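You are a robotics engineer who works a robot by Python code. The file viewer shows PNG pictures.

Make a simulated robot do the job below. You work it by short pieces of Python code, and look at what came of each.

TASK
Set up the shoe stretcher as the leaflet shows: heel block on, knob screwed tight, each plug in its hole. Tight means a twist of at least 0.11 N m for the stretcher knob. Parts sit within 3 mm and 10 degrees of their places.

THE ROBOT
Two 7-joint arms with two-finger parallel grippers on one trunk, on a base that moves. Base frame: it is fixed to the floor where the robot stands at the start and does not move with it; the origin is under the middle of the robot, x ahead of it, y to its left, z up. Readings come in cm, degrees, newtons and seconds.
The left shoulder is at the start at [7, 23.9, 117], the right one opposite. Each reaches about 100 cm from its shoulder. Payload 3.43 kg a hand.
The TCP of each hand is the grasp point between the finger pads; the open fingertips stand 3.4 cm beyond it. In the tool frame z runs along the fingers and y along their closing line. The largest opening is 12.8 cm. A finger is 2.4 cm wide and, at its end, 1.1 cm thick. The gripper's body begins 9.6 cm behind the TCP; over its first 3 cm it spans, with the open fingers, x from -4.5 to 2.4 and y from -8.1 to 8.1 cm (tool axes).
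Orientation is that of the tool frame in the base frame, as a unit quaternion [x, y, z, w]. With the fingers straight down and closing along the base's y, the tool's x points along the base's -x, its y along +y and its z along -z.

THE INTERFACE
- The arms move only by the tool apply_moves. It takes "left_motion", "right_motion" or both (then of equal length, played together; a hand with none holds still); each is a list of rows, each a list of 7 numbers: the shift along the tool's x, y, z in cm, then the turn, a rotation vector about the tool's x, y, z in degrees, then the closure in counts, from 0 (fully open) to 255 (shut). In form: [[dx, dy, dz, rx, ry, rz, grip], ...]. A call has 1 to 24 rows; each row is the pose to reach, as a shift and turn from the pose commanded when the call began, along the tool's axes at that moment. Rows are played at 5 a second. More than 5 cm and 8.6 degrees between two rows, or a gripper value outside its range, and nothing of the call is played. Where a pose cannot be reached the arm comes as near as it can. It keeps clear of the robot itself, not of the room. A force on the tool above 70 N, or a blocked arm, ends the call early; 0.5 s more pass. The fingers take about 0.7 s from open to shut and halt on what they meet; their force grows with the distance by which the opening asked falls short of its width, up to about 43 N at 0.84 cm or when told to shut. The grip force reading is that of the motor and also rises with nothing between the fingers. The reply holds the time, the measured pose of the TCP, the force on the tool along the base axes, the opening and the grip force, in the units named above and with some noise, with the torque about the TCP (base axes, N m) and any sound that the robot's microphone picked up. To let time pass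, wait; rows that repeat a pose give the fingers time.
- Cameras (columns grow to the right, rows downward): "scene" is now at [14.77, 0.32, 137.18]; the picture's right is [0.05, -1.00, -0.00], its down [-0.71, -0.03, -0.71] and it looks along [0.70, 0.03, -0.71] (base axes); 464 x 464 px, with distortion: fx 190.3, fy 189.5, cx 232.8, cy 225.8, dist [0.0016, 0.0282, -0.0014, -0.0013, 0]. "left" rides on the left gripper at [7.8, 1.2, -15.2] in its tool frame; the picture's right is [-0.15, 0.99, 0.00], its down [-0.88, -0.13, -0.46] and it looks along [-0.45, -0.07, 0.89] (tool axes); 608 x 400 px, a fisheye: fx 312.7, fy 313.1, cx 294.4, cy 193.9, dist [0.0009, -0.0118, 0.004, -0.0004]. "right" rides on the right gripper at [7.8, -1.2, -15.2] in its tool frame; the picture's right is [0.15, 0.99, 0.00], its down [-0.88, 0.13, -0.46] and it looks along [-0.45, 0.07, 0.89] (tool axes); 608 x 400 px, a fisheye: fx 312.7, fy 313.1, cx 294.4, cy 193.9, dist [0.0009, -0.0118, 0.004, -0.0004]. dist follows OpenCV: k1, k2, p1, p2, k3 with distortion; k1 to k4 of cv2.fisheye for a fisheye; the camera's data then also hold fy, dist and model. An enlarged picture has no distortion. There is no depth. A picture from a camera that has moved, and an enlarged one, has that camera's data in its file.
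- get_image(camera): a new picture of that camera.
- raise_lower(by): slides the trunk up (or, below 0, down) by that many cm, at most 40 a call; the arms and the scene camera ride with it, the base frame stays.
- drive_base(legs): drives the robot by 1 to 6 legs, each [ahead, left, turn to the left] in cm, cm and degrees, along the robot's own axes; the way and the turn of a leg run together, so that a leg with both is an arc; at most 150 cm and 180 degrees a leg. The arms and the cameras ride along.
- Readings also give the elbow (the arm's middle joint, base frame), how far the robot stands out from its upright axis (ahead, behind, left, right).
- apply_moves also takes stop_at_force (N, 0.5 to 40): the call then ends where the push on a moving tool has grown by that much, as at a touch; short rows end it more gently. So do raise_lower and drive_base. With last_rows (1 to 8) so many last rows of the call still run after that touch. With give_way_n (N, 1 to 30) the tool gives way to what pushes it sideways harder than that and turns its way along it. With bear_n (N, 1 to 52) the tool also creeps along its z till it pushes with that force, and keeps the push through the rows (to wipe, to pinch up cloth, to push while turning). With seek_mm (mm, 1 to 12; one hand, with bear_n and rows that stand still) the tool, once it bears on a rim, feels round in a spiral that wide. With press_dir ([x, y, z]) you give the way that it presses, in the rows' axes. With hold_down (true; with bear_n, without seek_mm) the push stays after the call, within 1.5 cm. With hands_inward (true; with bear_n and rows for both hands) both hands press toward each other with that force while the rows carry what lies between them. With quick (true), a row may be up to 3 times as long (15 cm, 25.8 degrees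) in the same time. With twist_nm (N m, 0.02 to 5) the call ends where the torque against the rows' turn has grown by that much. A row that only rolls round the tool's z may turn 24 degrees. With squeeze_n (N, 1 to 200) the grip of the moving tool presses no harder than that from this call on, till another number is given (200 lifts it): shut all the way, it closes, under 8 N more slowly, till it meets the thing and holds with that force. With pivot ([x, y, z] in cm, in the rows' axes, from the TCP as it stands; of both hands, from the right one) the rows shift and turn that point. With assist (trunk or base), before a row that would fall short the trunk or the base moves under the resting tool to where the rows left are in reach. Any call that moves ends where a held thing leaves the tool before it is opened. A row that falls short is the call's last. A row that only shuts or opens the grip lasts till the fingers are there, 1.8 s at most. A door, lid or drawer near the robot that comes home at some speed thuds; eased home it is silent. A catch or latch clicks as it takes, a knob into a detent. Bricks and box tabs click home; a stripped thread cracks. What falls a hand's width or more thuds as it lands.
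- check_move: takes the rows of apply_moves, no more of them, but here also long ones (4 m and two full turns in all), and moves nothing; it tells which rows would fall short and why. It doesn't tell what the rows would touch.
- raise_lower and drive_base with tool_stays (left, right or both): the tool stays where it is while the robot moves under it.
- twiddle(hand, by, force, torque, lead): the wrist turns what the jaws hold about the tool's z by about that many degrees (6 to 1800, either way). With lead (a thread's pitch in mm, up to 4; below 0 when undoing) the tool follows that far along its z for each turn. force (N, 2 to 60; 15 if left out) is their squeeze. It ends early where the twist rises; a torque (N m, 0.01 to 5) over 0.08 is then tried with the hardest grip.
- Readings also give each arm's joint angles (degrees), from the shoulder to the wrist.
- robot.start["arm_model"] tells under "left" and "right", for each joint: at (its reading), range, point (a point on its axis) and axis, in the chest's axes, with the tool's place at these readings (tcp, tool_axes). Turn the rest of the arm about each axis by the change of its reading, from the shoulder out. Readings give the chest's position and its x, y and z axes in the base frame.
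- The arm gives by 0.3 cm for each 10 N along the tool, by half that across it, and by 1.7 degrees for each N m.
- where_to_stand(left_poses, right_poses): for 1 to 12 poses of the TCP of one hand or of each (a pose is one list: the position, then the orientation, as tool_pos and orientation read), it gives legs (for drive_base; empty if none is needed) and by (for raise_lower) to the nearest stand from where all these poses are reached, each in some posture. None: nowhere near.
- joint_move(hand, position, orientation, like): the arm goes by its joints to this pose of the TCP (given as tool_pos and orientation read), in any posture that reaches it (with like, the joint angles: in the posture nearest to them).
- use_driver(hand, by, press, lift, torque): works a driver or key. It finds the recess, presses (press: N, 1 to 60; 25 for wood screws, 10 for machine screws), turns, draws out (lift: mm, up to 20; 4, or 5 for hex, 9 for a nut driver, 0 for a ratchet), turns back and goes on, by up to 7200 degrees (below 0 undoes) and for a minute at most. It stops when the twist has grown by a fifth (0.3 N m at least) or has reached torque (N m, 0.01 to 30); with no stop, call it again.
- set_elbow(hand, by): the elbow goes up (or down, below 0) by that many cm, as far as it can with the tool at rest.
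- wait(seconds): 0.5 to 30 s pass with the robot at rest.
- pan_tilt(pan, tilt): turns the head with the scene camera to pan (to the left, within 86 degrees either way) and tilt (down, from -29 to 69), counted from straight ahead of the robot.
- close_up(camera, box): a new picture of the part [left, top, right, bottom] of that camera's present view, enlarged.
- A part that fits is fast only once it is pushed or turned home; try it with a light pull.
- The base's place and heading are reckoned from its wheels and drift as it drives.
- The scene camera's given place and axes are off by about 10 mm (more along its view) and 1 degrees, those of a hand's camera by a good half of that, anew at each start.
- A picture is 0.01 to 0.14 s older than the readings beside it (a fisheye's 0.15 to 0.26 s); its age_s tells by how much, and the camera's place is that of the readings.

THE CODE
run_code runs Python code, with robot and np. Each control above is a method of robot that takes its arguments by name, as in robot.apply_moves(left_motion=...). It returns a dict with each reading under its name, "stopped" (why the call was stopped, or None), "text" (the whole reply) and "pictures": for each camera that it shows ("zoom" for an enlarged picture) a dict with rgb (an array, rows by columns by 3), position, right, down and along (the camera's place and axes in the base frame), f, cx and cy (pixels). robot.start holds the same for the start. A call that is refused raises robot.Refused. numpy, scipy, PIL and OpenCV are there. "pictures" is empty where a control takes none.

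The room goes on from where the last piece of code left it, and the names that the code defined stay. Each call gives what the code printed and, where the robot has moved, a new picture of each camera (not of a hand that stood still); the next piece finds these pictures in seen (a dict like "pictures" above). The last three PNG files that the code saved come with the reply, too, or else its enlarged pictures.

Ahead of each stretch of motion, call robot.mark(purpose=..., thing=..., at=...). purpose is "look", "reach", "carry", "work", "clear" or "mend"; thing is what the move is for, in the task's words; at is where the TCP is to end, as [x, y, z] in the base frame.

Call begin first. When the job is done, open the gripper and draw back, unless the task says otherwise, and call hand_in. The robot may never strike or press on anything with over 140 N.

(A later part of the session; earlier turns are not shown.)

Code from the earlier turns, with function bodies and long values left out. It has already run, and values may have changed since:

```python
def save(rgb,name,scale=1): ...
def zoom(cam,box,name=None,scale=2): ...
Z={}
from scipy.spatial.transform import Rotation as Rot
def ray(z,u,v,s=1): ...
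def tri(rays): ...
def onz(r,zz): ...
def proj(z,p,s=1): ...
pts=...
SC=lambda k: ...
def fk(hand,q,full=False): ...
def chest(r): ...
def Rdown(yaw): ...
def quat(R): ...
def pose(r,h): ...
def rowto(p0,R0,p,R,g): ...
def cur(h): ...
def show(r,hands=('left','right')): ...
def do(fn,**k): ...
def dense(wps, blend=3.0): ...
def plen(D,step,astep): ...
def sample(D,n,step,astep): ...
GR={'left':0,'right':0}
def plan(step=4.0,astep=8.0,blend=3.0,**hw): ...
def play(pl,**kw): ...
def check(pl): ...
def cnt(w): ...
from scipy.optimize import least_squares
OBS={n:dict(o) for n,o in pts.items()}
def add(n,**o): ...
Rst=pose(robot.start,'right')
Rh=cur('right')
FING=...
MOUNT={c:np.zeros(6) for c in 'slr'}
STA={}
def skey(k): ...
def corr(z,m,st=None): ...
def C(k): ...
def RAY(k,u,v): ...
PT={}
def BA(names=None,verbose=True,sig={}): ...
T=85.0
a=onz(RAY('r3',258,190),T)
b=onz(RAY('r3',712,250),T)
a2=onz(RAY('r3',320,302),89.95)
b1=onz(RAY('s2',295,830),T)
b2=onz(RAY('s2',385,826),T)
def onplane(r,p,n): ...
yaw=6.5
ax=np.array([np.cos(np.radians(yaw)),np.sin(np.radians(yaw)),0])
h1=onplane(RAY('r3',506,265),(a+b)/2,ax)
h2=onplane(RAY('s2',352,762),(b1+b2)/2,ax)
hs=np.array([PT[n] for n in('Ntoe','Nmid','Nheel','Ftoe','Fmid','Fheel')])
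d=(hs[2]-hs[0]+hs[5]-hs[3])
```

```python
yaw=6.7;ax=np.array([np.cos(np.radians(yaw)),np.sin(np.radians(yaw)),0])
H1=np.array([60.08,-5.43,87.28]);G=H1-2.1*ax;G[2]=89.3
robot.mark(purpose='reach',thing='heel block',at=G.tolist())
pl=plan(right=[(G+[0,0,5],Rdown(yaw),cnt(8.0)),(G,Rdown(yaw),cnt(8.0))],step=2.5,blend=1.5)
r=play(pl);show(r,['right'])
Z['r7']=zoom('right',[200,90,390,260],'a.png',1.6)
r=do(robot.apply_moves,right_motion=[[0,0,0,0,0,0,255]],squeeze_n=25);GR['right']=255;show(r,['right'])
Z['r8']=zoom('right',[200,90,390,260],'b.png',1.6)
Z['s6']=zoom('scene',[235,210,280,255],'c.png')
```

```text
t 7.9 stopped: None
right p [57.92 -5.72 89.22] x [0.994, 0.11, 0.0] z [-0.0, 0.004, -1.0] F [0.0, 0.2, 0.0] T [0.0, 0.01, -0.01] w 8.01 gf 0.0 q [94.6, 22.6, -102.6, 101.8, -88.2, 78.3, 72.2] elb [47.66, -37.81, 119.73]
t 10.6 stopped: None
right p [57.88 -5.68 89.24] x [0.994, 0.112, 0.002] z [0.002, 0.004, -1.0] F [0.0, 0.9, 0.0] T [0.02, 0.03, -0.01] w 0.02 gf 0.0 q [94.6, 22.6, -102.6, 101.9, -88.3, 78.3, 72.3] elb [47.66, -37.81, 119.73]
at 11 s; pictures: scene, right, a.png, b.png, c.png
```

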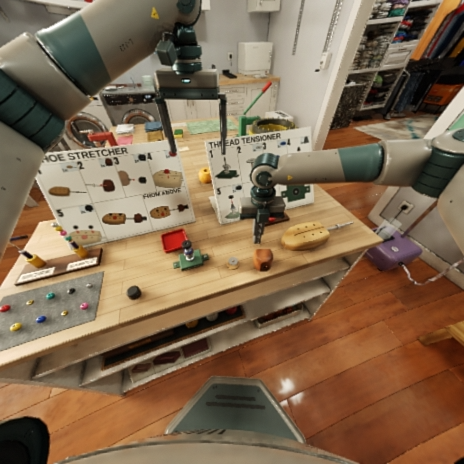

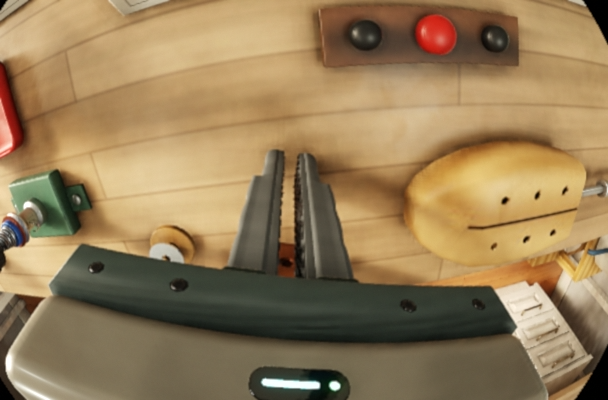

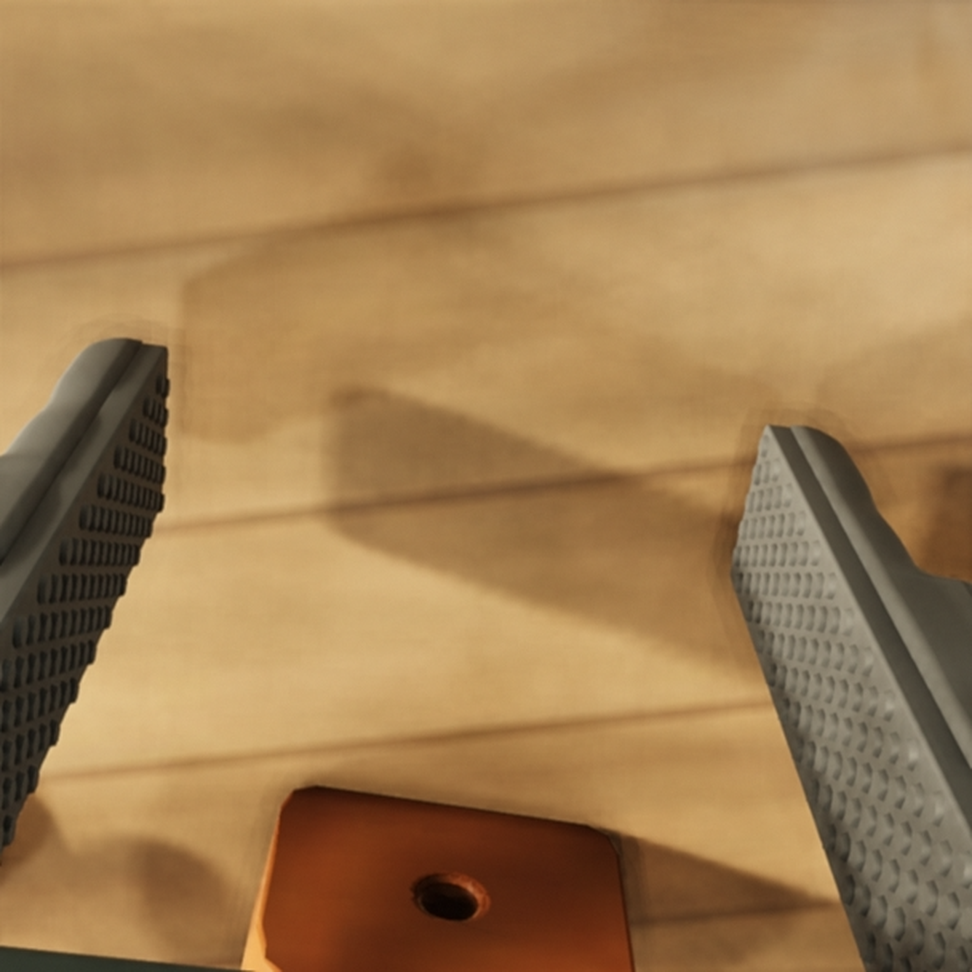

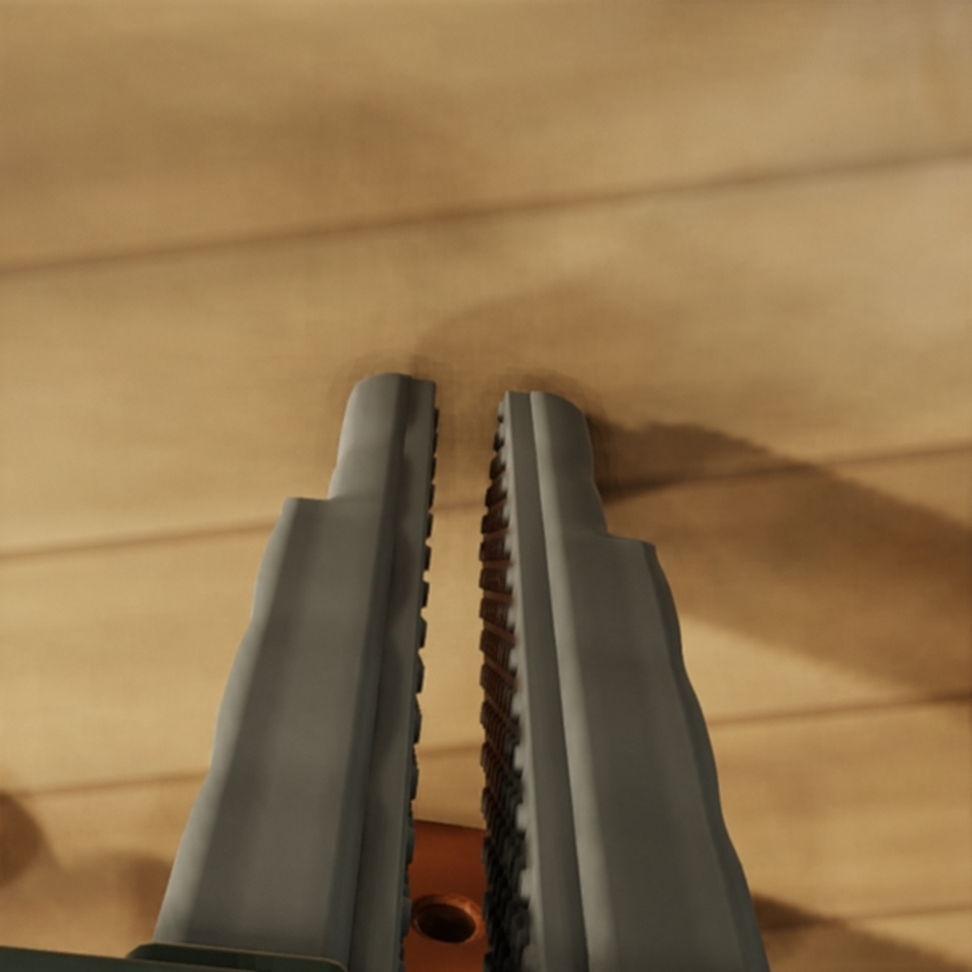

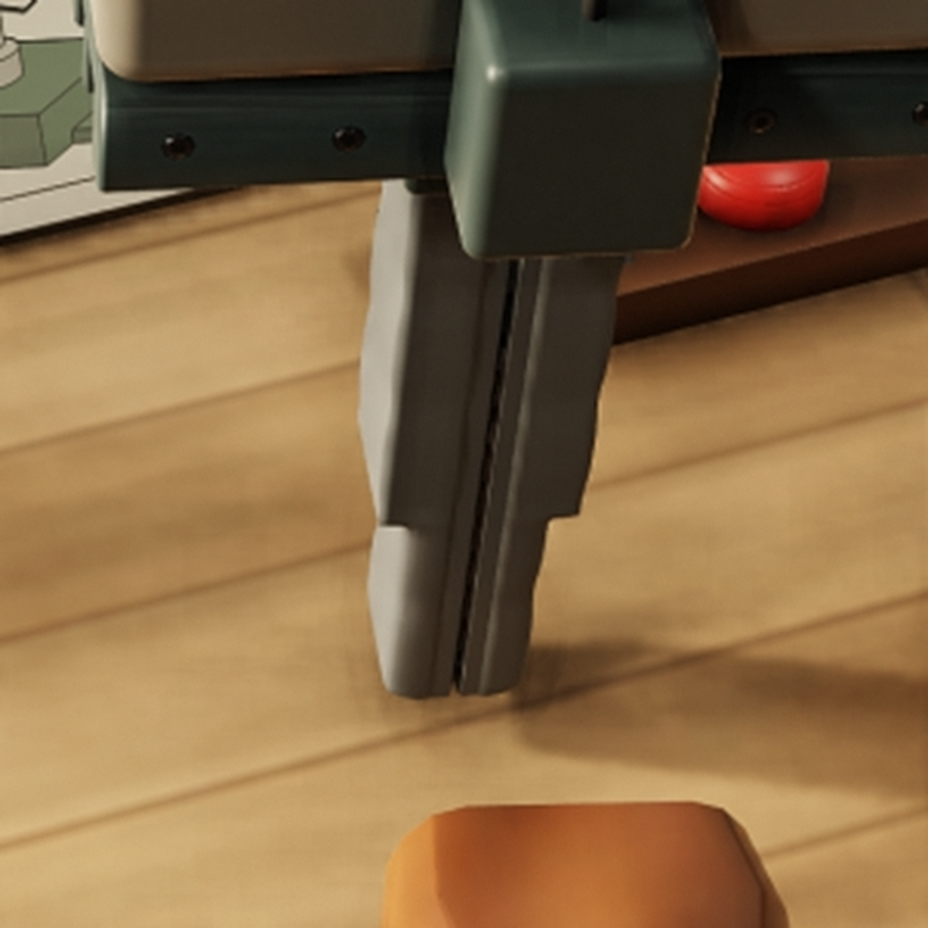

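```python
Z['s7']=zoom('scene',[240,238,285,283],'a.png')
Z['r9']=zoom('right',[300,0,608,290],'b.png',1.6)
Z['s8']=zoom('scene',[275,200,355,280],'c.png')
for n in('Ntoe','Nheel','Ftoe','Fheel','red','tip'): print(n,proj(C('s8'),PT[n],2),proj(C('r9'),PT[n],1.6))
a=onz(RAY('r7',315,787),T);b=onz(RAY('r7',590,826),T);print('flat bottom',a,b,np.degrees(np.arctan2(*(a-b)[[1,0]])))
h1=onplane(RAY('r7',450,897),(a+b)/2,ax);print('hole flat',h1,onplane(RAY('r7',412,892),(a+b)/2,ax),onplane(RAY('r7',489,903),(a+b)/2,ax))
print(r['text'])
```

```text
Ntoe [343.89 427.54] [464.95 855.43]
Nheel [532.57 374.26] [592.78 844.61]
Ftoe [271.95 336.  ] [483.09 793.22]
Fheel [455.25 287.76] [623.69 779.59]
red [-31.5  211.58] [389.95 559.88]
tip [900.97 260.09] [894.12 761.16]
flat bottom [51.63 -4.96 85.  ] [51.98 -9.47 85.  ] 94.41248910376434
hole flat [51.8  -7.2  87.29] [51.74 -6.64 87.27] [51.87 -7.78 87.34]
time: 10.6
left_tool_pos: [66.29, 12.46, 116.95]
left_orientation: [0.0, 1.0, 0.001, -0.001]
left_ft_force: [-0.4, 0.0, -0.1]
left_mean force: [-0.04, -0.11, 0.02]
left_torque: [0.01, -0.02, -0.03]
left_width: 12.8
left_gripper_force: 0.1
left_joint angles: [102.8, 21.8, -73.4, 76.8, -82.8, 113.2, -121.8]
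left_elbow: [46.72, 36.89, 127.16]
right_tool_pos: [57.88, -5.68, 89.24]
right_orientation: [0.998, 0.056, 0.001, -0.002]
right_ft_force: [0.0, 0.9, 0.0]
right_mean force: [0.19, -0.16, 0.18]
right_torque: [0.02, 0.03, -0.01]
right_width: 0.02
right_gripper_force: 0.0
right_joint angles: [94.6, 22.6, -102.6, 101.9, -88.3, 78.3, 72.3]
right_elbow: [47.66, -37.81, 119.73]
right joints allow a turn about the tool's z of: [100.0, -240.0]
trunk travel left (down, up): [-65.0, 29.0]
robot x, y, heading: [-0.23, 0.17, -0.2]
stands out: [71.9, 29.9, 45.3, 44.4]
chest position: [0.53, -0.04, 117.14]
chest axes: [[1.0, 0.0, -0.0048], [0.0, 1.0, -0.0001], [0.0048, 0.0001, 1.0]]
head pan, tilt: [2.7, 44.9]
at 11 s; pictures: a.png, b.png, c.png
```

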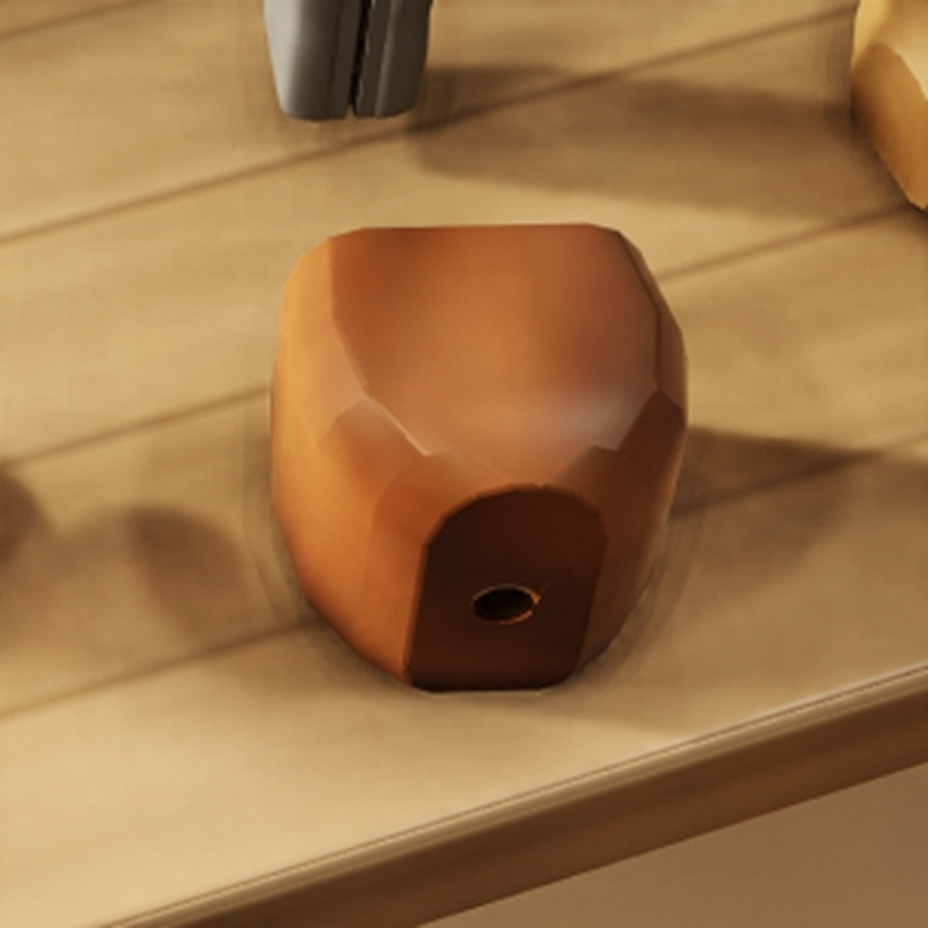

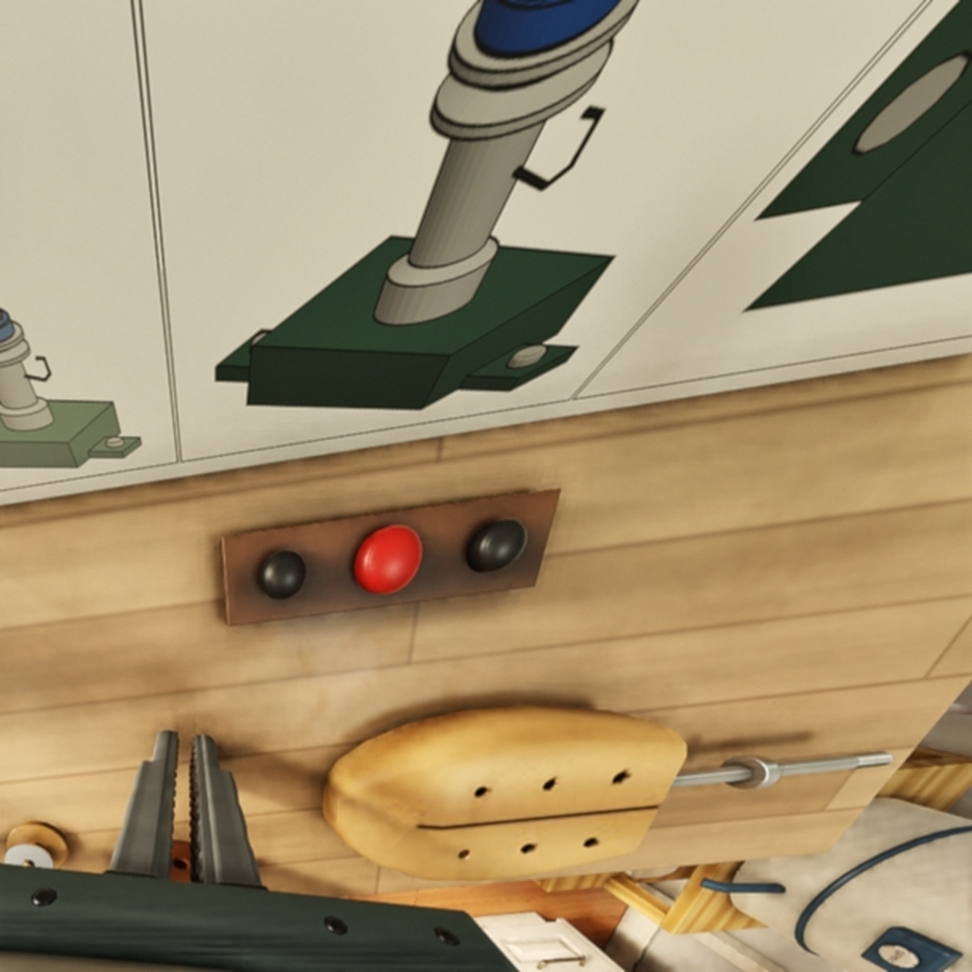

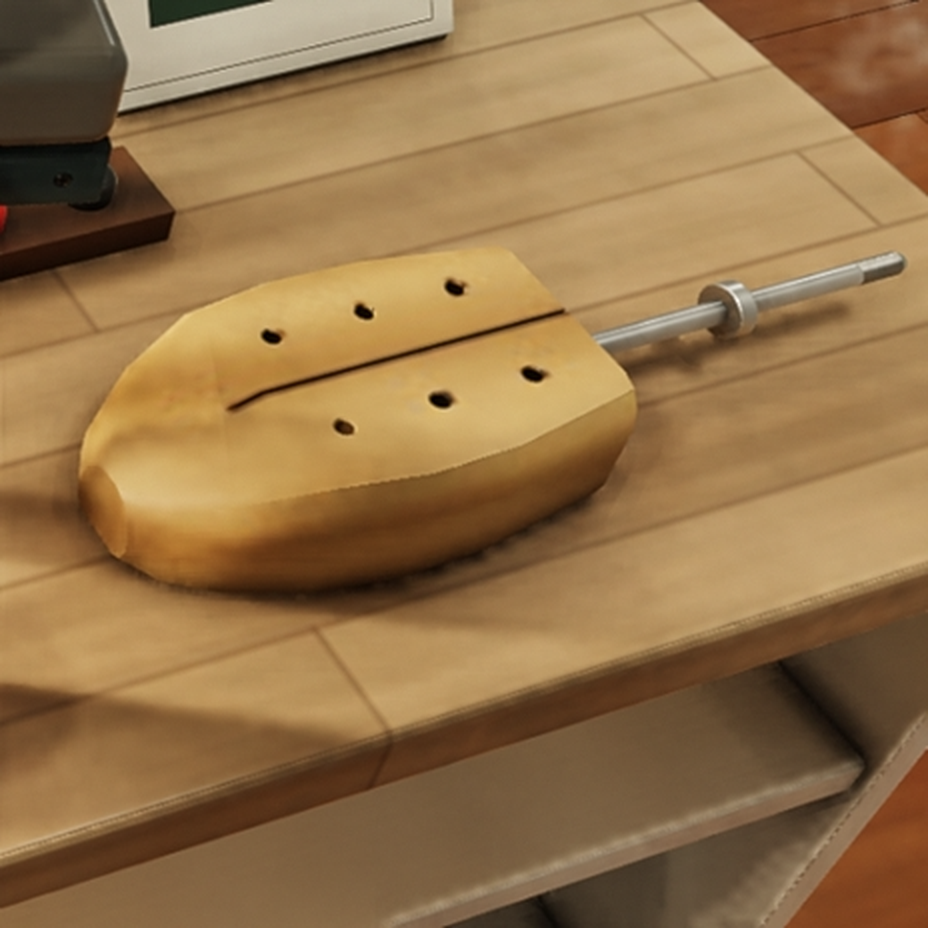

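```python
b1=onz(RAY('s7',430,691),T);b2=onz(RAY('s7',545,688),T)
yaw=4.4;ax=np.array([np.cos(np.radians(yaw)),np.sin(np.radians(yaw)),0])
h2=onplane(RAY('s7',506,604),(b1+b2)/2,ax);print(h2,np.degrees(np.arctan2(*(h1-h2)[[1,0]])))
H1=h1.copy();G=H1-2.1*ax;G[2]=89.3
robot.mark(purpose='mend',thing='heel block',at=G.tolist())
p0,R0=cur('right');W=G+5.8*ax
path=[(p0+(W-p0)*f,Rdown(6.4+(yaw-6.4)*f),cnt(8.0)) for f in (0.15,0.4,0.7,1.0)]+[(W+(G-W)*f,Rdown(yaw),cnt(8.0)) for f in (0.2,0.45,0.7,0.9,1.0)]
r=play({'right':path});show(r,['right'])
Z['r10']=zoom('right',[200,90,390,260],'a.png',1.6)
```

```text
[46.42 -7.59 87.35] 4.127073510828866
t 12.9 stopped: None
right p [49.8  -7.46 89.52] x [0.997, 0.082, -0.002] z [-0.002, 0.004, -1.0] F [0.6, 0.3, -1.1] T [-0.01, 0.01, 0.0] w 8.04 gf 0.1 q [95.8, 26.9, -103.8, 118.3, -90.8, 77.6, 86.1] elb [46.53, -40.41, 120.58]
at 13 s; pictures: scene, right, a.png
```

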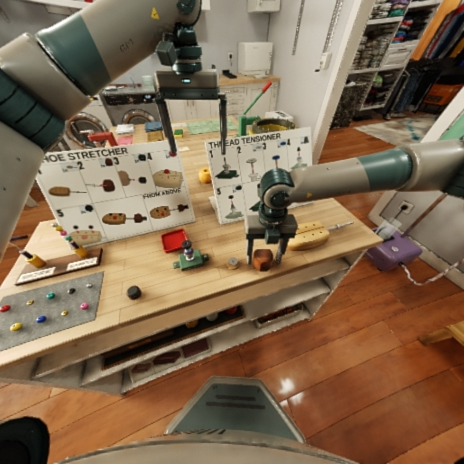

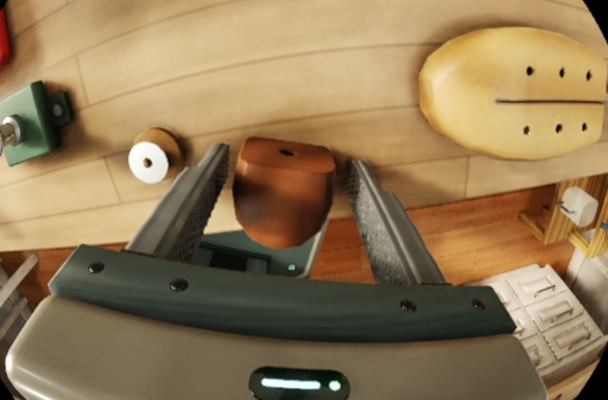

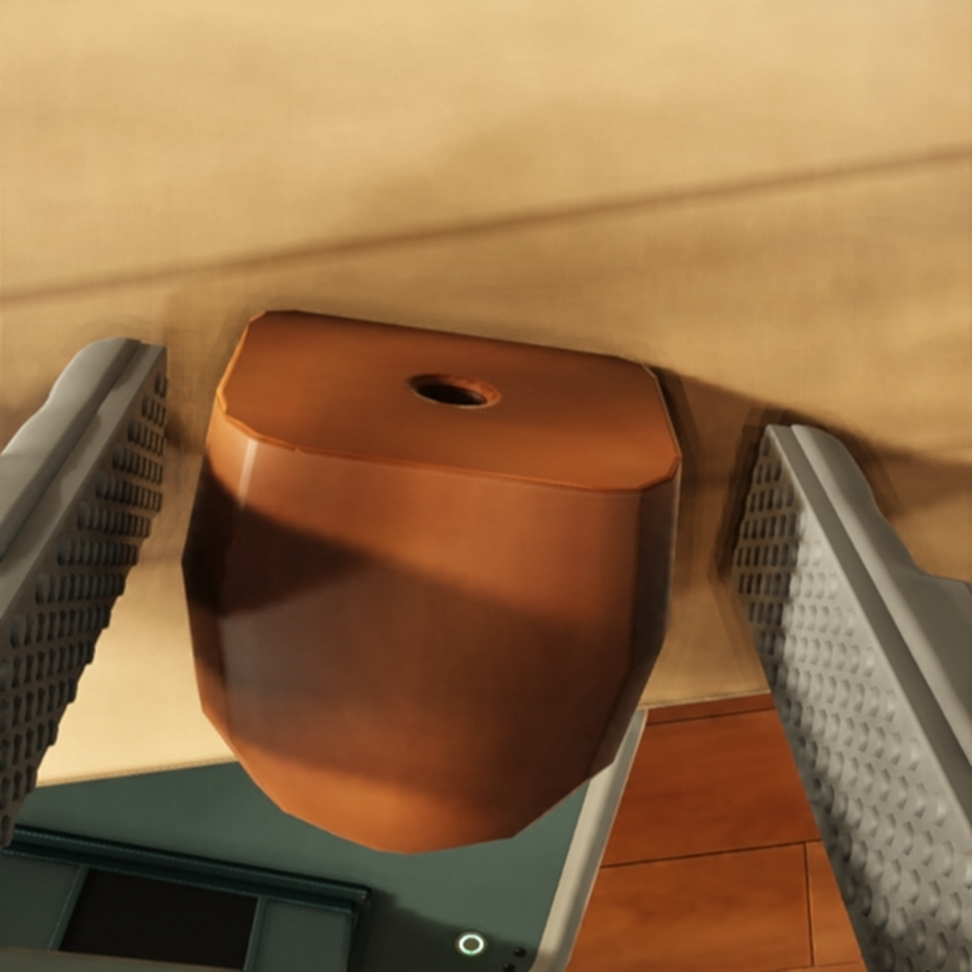

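```python
print(tri([RAY('r7',450,897),RAY('r10',454,391)]))
a=onz(RAY('r10',295,310),T);b=onz(RAY('r10',610,355),T);print('flat bottom',a,b,np.degrees(np.arctan2(*(a-b)[[1,0]])))
robot.mark(purpose='reach',thing='heel block',at=G.tolist())
r=do(robot.apply_moves,right_motion=[[0,0,0,0,0,0,255]],squeeze_n=25);GR['right']=255;show(r,['right'])
Z['r11']=zoom('right',[235,120,345,230],'a.png',1.6)
Z['s9']=zoom('scene',[240,238,285,283],'b.png')
```

```text
(array([50.82, -7.33, 86.07]), array([0.08, 0.08]))
flat bottom [51.1 -4.9 85. ] [51.42 -9.36 85.  ] 94.10019325959315
t 14.1 stopped: None
right p [49.77 -7.42 89.56] x [0.997, 0.082, 0.002] z [0.002, 0.004, -1.0] F [1.9, -0.8, 0.0] T [-0.03, 0.03, 0.04] w 5.95 gf 26.0 q [95.9, 26.8, -103.7, 118.4, -91.0, 77.6, 86.4] elb [46.53, -40.41, 120.58]
at 14 s; pictures: scene, right, a.png, b.png
```

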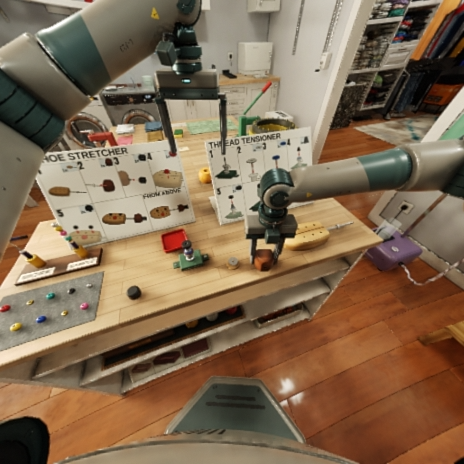

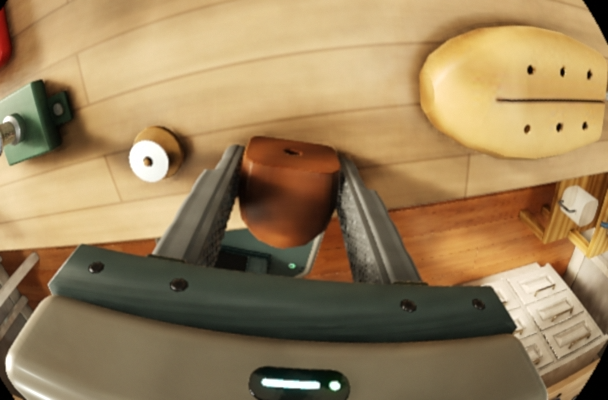

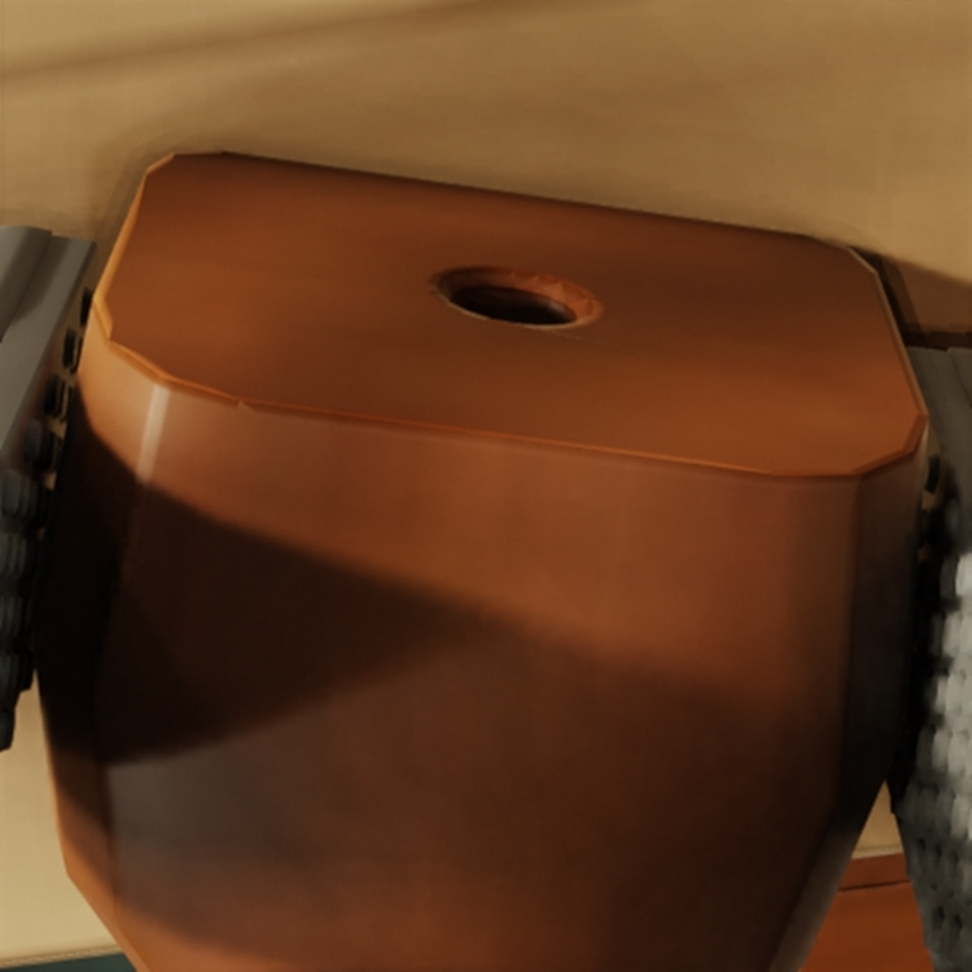

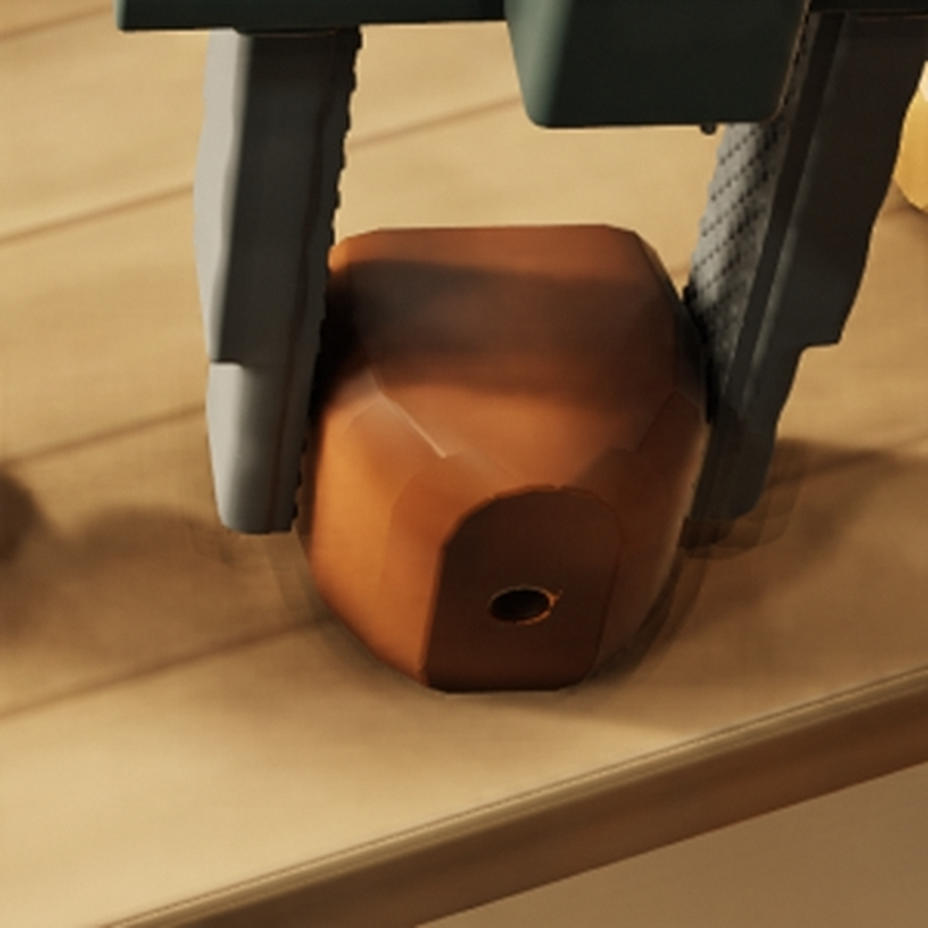

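```python
a=onz(RAY('r11',222,152),T);b=onz(RAY('r11',806,236),T);yw=np.degrees(np.arctan2(*(a-b)[[1,0]]))-90;print('flat bottom',a,b,yw)
a2=onz(RAY('r11',250,406),89.95);b2=onz(RAY('r11',770,474),89.95);print('flat top',a2,b2,np.degrees(np.arctan2(*(a2-b2)[[1,0]]))-90)
ax=np.array([np.cos(np.radians(yw)),np.sin(np.radians(yw)),0])
h1=onplane(RAY('r11',517,296),(a+b)/2,ax);print('hole flat',h1)
b1=onz(RAY('s9',448,692),T);b2=onz(RAY('s9',565,689),T)
h2=onplane(RAY('s9',523,605),(b1+b2)/2,ax);print(h2,np.degrees(np.arctan2(*(h1-h2)[[1,0]])))
p0,R0=cur('right');h1[2]=87.28
Hin=R0.T@(h1-p0);Ain=R0.T@ax;print(Hin,Ain)
# block frame in the tool frame
Bw=np.c_[ax,np.cross([0,0,1.],ax),[0,0,1.]];Bin=R0.T@Bw
e=np.array([np.cos(np.radians(-68.97)),np.sin(np.radians(-68.97)),0]);nrm=np.array([-e[1],e[0],0])
Bt=np.c_[-e,np.cross([0,0,1.],-e),[0,0,1.]];Rt=Bt@Bin.T
TIP=np.array([67.3,-41.64,87.48])
Pt=TIP+1.2*e+[0,0,0.1]-Rt@Hin
print(Pt,Rt)
robot.mark(purpose='carry',thing='heel block',at=Pt.tolist())
pl=plan(right=[(p0+[0,0,8],R0,255),(Pt+[0,0,8.5]+0.8*e,Rt,255),(Pt+[0,0,2.0]+0.3*e,Rt,255),(Pt,Rt,255)],step=3.5,astep=8,blend=2.5)
for p,R,g in pl['right']: print(p,round(np.degrees(np.arctan2(R[1,0],R[0,0]))))
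print(check(pl))
```

```text
flat bottom [51.29 -5.17 85.  ] [51.61 -9.76 85.  ] 4.02994784444725
flat top [51.28 -5.84 89.95] [51.53 -9.06 89.95] 4.437285440912532
hole flat [51.45 -7.47 87.38]
[46.42 -7.86 87.35] 4.373512047951356
[1.66 0.2  2.28] [1.   0.01 0.  ]
[ 68.17 -44.38  89.86] [[-0.37  0.93 -0.  ]
 [ 0.93  0.37  0.  ]
 [ 0.   -0.   -1.  ]]
[49.77 -7.42 91.62] 5
[49.77 -7.42 95.06] 5
[50.53 -8.96 97.58] 9
[ 51.9  -11.72  97.65] 17
[ 53.27 -14.49  97.71] 25
[ 54.65 -17.26  97.77] 33
[ 56.02 -20.02  97.83] 40
[ 57.39 -22.79  97.89] 48
[ 58.76 -25.56  97.94] 56
[ 60.13 -28.32  98.  ] 64
[ 61.5  -31.09  98.06] 72
[ 62.87 -33.85  98.12] 80
[ 64.24 -36.62  98.18] 88
[ 65.61 -39.39  98.24] 95
[ 66.99 -42.15  98.3 ] 103
[ 68.27 -44.74  97.52] 111
[ 68.34 -44.82  94.13] 112
[ 68.25 -44.58  91.39] 112
[ 68.17 -44.38  89.86] 112
every row is in reach
at 14 s; pictures: scene
```

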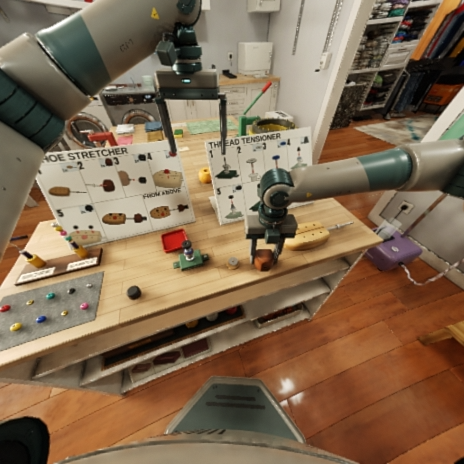

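```python
r=play(pl);show(r,['right'])
Z['r12']=zoom('right',[235,60,345,170],'a.png',1.6)
Z['r13']=zoom('right',[180,0,400,220],'b.png',1.6)
Z['s10']=zoom('scene',[320,200,370,250],'c.png')
```

```text
t 19.0 stopped: None
right p [ 68.14 -44.51  89.57] x [-0.364, 0.931, -0.002] z [-0.005, -0.004, -1.0] F [0.2, -0.3, -0.6] T [0.04, -0.01, 0.02] w 5.95 gf 26.3 q [91.4, 51.8, -98.0, 77.3, -87.9, 83.6, -86.1] elb [35.92, -55.46, 117.34]
at 19 s; pictures: scene, right, a.png, b.png, c.png
```

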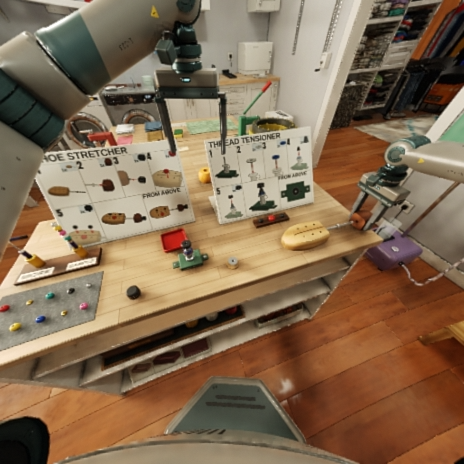

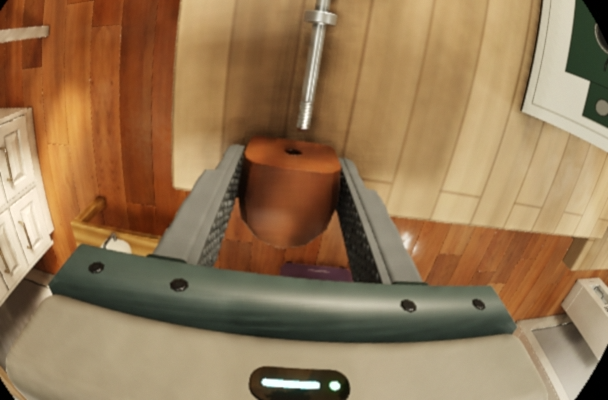

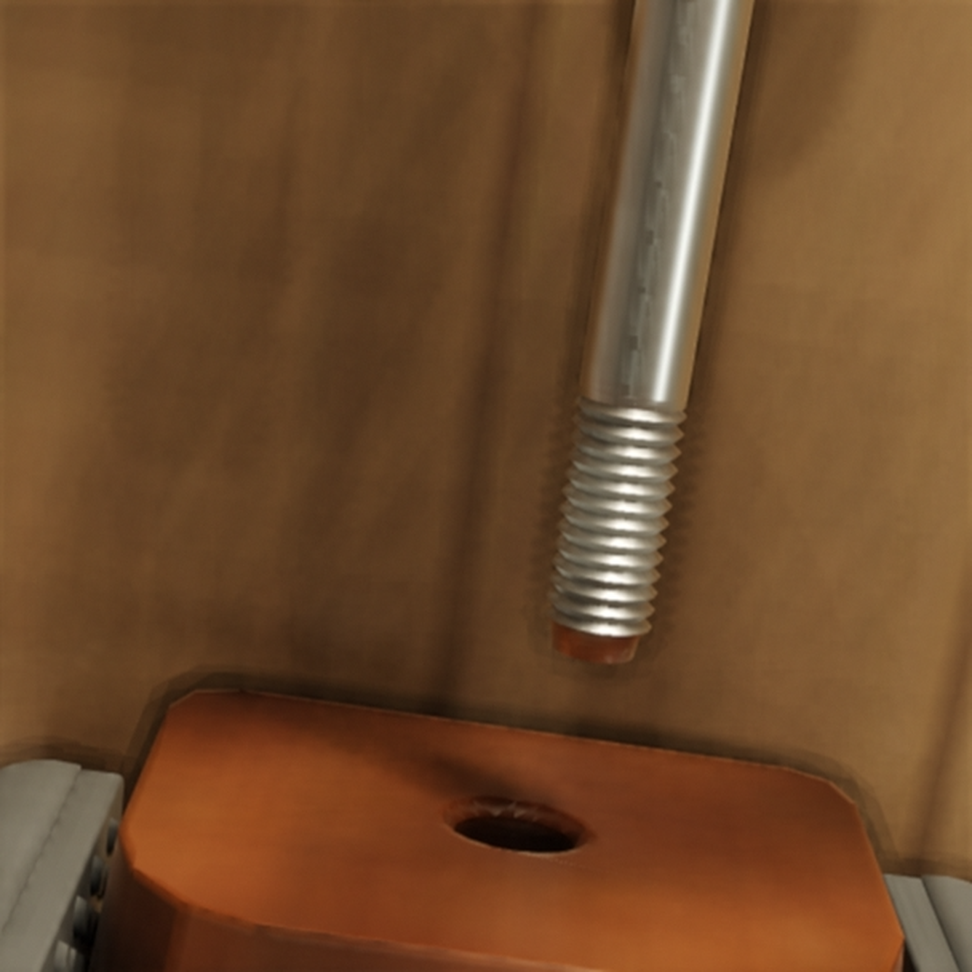

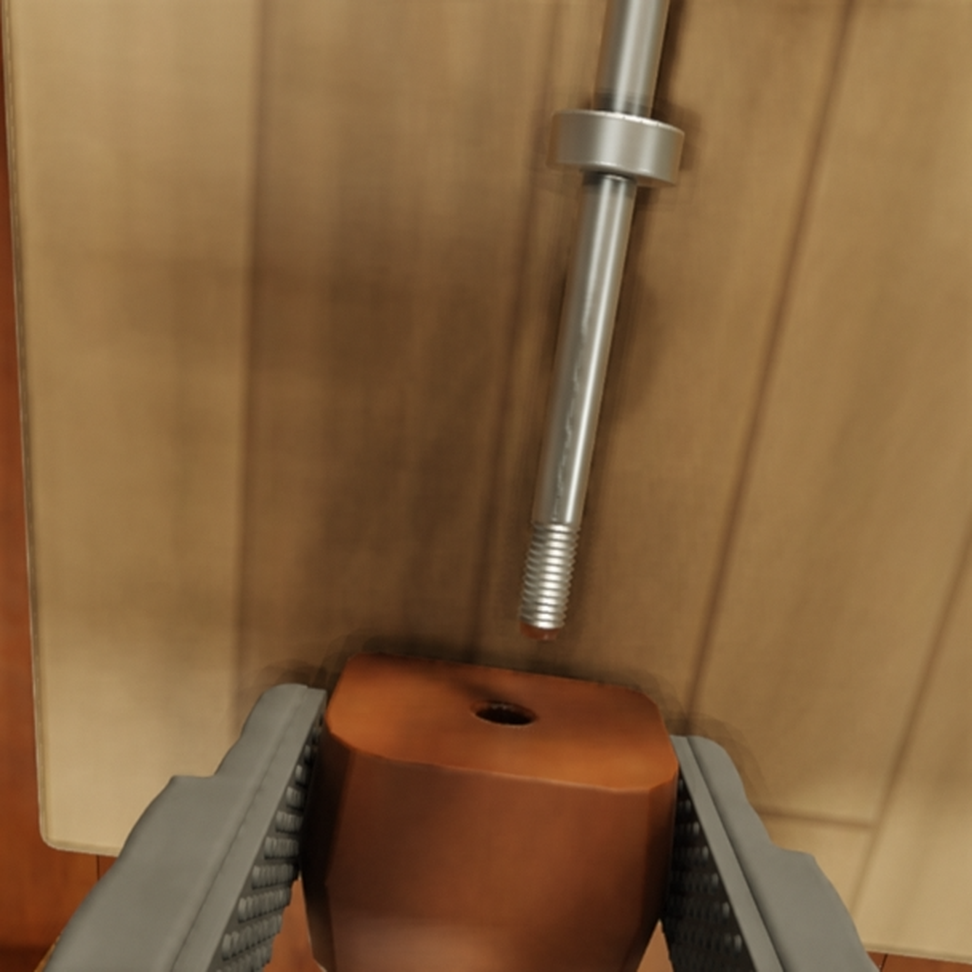

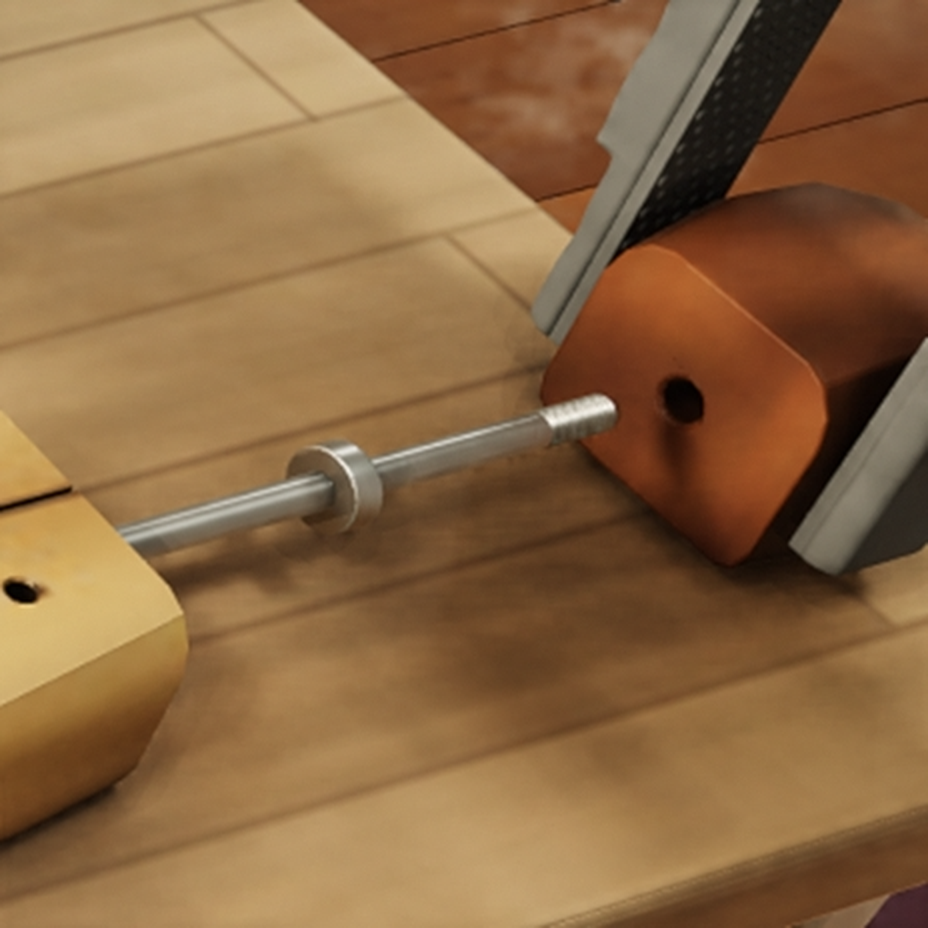

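```python
def plane2(k,uv1,uv2):
    o,d1=RAY(k,*uv1);_,d2=RAY(k,*uv2);n=np.cross(d1,d2);return o,n/np.linalg.norm(n)
def line2(pa,pb,near):
    d=np.cross(pa[1],pb[1]);d/=np.linalg.norm(d)
    p=np.linalg.solve(np.array([pa[1],pb[1],d]),[pa[1]@pa[0],pb[1]@pb[0],d@near]);return p,d
hole,er=tri([RAY('r12',517,825),RAY('s10',680,399)]);print('hole',hole,er)
tip,er=tri([RAY('r12',595,647),RAY('s10',610,411)]);print('tip',tip,er)
th,er=tri([RAY('r12',633,400),RAY('s10',546,427)]);print('thread start',th,er)
col,er=tri([RAY('r13',617,148),RAY('s10',335,486)]);print('collar',col,er)
pa=plane2('r13',(638,5),(545,610));pb=plane2('s10',(128,541),(600,412))
p,d=line2(pa,pb,tip);d*=np.sign(d@e);print(p,d.round(4).tolist(),np.degrees(np.arctan2(d[1],d[0])),np.degrees(np.arcsin(d[2])))
dd=hole-p;print('hole-rod: along',dd@d,'n',dd@nrm,'z',dd[2]-d[2]*(dd@d))
p0,R0=cur('right');print('pred hole',p0+R0@Hin, 'axis',R0@Ain,np.degrees(np.arctan2(*(-R0@Ain)[[1,0]])))
a=onz(RAY('r12',245,690),T+.1);b=onz(RAY('r12',785,767),T+.1);print(np.degrees(np.arctan2(*(a-b)[[1,0]])))
print('pitch',np.linalg.norm(onz(RAY('r12',630,415),87.8)-onz(RAY('r12',602,628),87.8))/11,'dia',np.linalg.norm(onz(RAY('r12',582,392),87.45)-onz(RAY('r12',688,402),87.45)))
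print(r['text'])
```

```text
hole [ 67.29 -42.87  87.84] [0.02 0.02]
tip [ 67.16 -41.52  87.59] [0.01 0.01]
thread start [ 66.48 -39.9   87.75] [0.05 0.05]
collar [ 64.79 -35.32  87.57] [0.01 0.01]
[ 67.2  -41.5   87.57] [0.364, -0.9314, -0.0068] -68.65233801480488 -0.38992783618192706
hole-rod: along 1.3045545504880067 n -0.3981067698289222 z 0.2705083750004391
pred hole [ 67.71 -42.9   87.28] axis [-0.35  0.94 -0.  ] -69.32076602088637
-159.1272720500893
pitch 0.13458552671728785 dia 0.738641935542748
time: 19.0
left_tool_pos: [66.27, 12.4, 116.85]
left_orientation: [0.0, 1.0, 0.001, -0.001]
left_ft_force: [0.3, 0.1, -0.7]
left_torque: [0.0, -0.04, -0.03]
left_width: 12.8
left_gripper_force: 0.0
left_joint angles: [102.9, 21.7, -73.4, 76.6, -82.8, 113.3, -121.9]
left_elbow: [46.73, 36.77, 127.01]
right_tool_pos: [68.14, -44.51, 89.57]
right_orientation: [0.564, 0.826, -0.003, -0.001]
right_ft_force: [0.2, -0.3, -0.6]
right_torque: [0.04, -0.01, 0.02]
right_width: 5.95
right_gripper_force: 26.3
right_joint angles: [91.4, 51.8, -98.0, 77.3, -87.9, 83.6, -86.1]
right_elbow: [35.92, -55.46, 117.34]
right joints allow a turn about the tool's z of: [260.0, -80.0]
trunk travel left (down, up): [-65.0, 29.0]
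robot x, y, heading: [-0.23, 0.17, -0.2]
stands out: [75.1, 29.9, 45.1, 63.1]
chest position: [0.59, -0.26, 117.14]
chest axes: [[1.0, 0.0, -0.0048], [0.0, 1.0, 0.0012], [0.0048, -0.0012, 1.0]]
head pan, tilt: [2.7, 44.9]
at 19 s; pictures: none, as the robot has not moved
```

```python
pg=np.array([49.77,-7.42,89.56]);Rg=Bw@Bin.T
for k,uv,(pp,RR) in (('r11',(517,296),(pg,Rg)),('r12',(517,825),(p0,R0)),('r13',(503,712),(p0,R0))):
    o,d_=RAY(k,*uv);ot=RR.T@(o-pp);dt=RR.T@d_;print(k,ot,dt.round(4).tolist(),ot+dt*(2.28-ot[2])/dt[2],{a:Z[k][a] for a in('f','cx','cy','position','age_s')})
Z['r14']=zoom('right',[235,120,345,230],'a.png',1.6)
Z['s11']=zoom('scene',[338,203,376,241],'b.png')
```

```text
r11 [  7.89  -0.69 -15.7 ] [-0.3284, 0.0466, 0.9434] [1.63 0.2  2.28] {'f': 1678.0, 'cx': 329.0, 'cy': 409.9, 'position': array([ 57.44,  -5.85, 104.74]), 'age_s': 0.22}
r12 [  7.97  -1.01 -15.88] [-0.3287, 0.0436, 0.9434] [ 1.64 -0.17  2.28] {'f': 1576.9, 'cx': 328.1, 'cy': 728.3, 'position': array([ 64.12, -37.59, 104.9 ]), 'age_s': 0.23}
r13 [  7.97  -1.01 -15.88] [-0.328, 0.0424, 0.9437] [ 1.65 -0.19  2.28] {'f': 710.7, 'cx': 317.3, 'cy': 541.4, 'position': array([ 64.12, -37.59, 104.9 ]), 'age_s': 0.23}
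at 19 s; pictures: a.png, b.png
```

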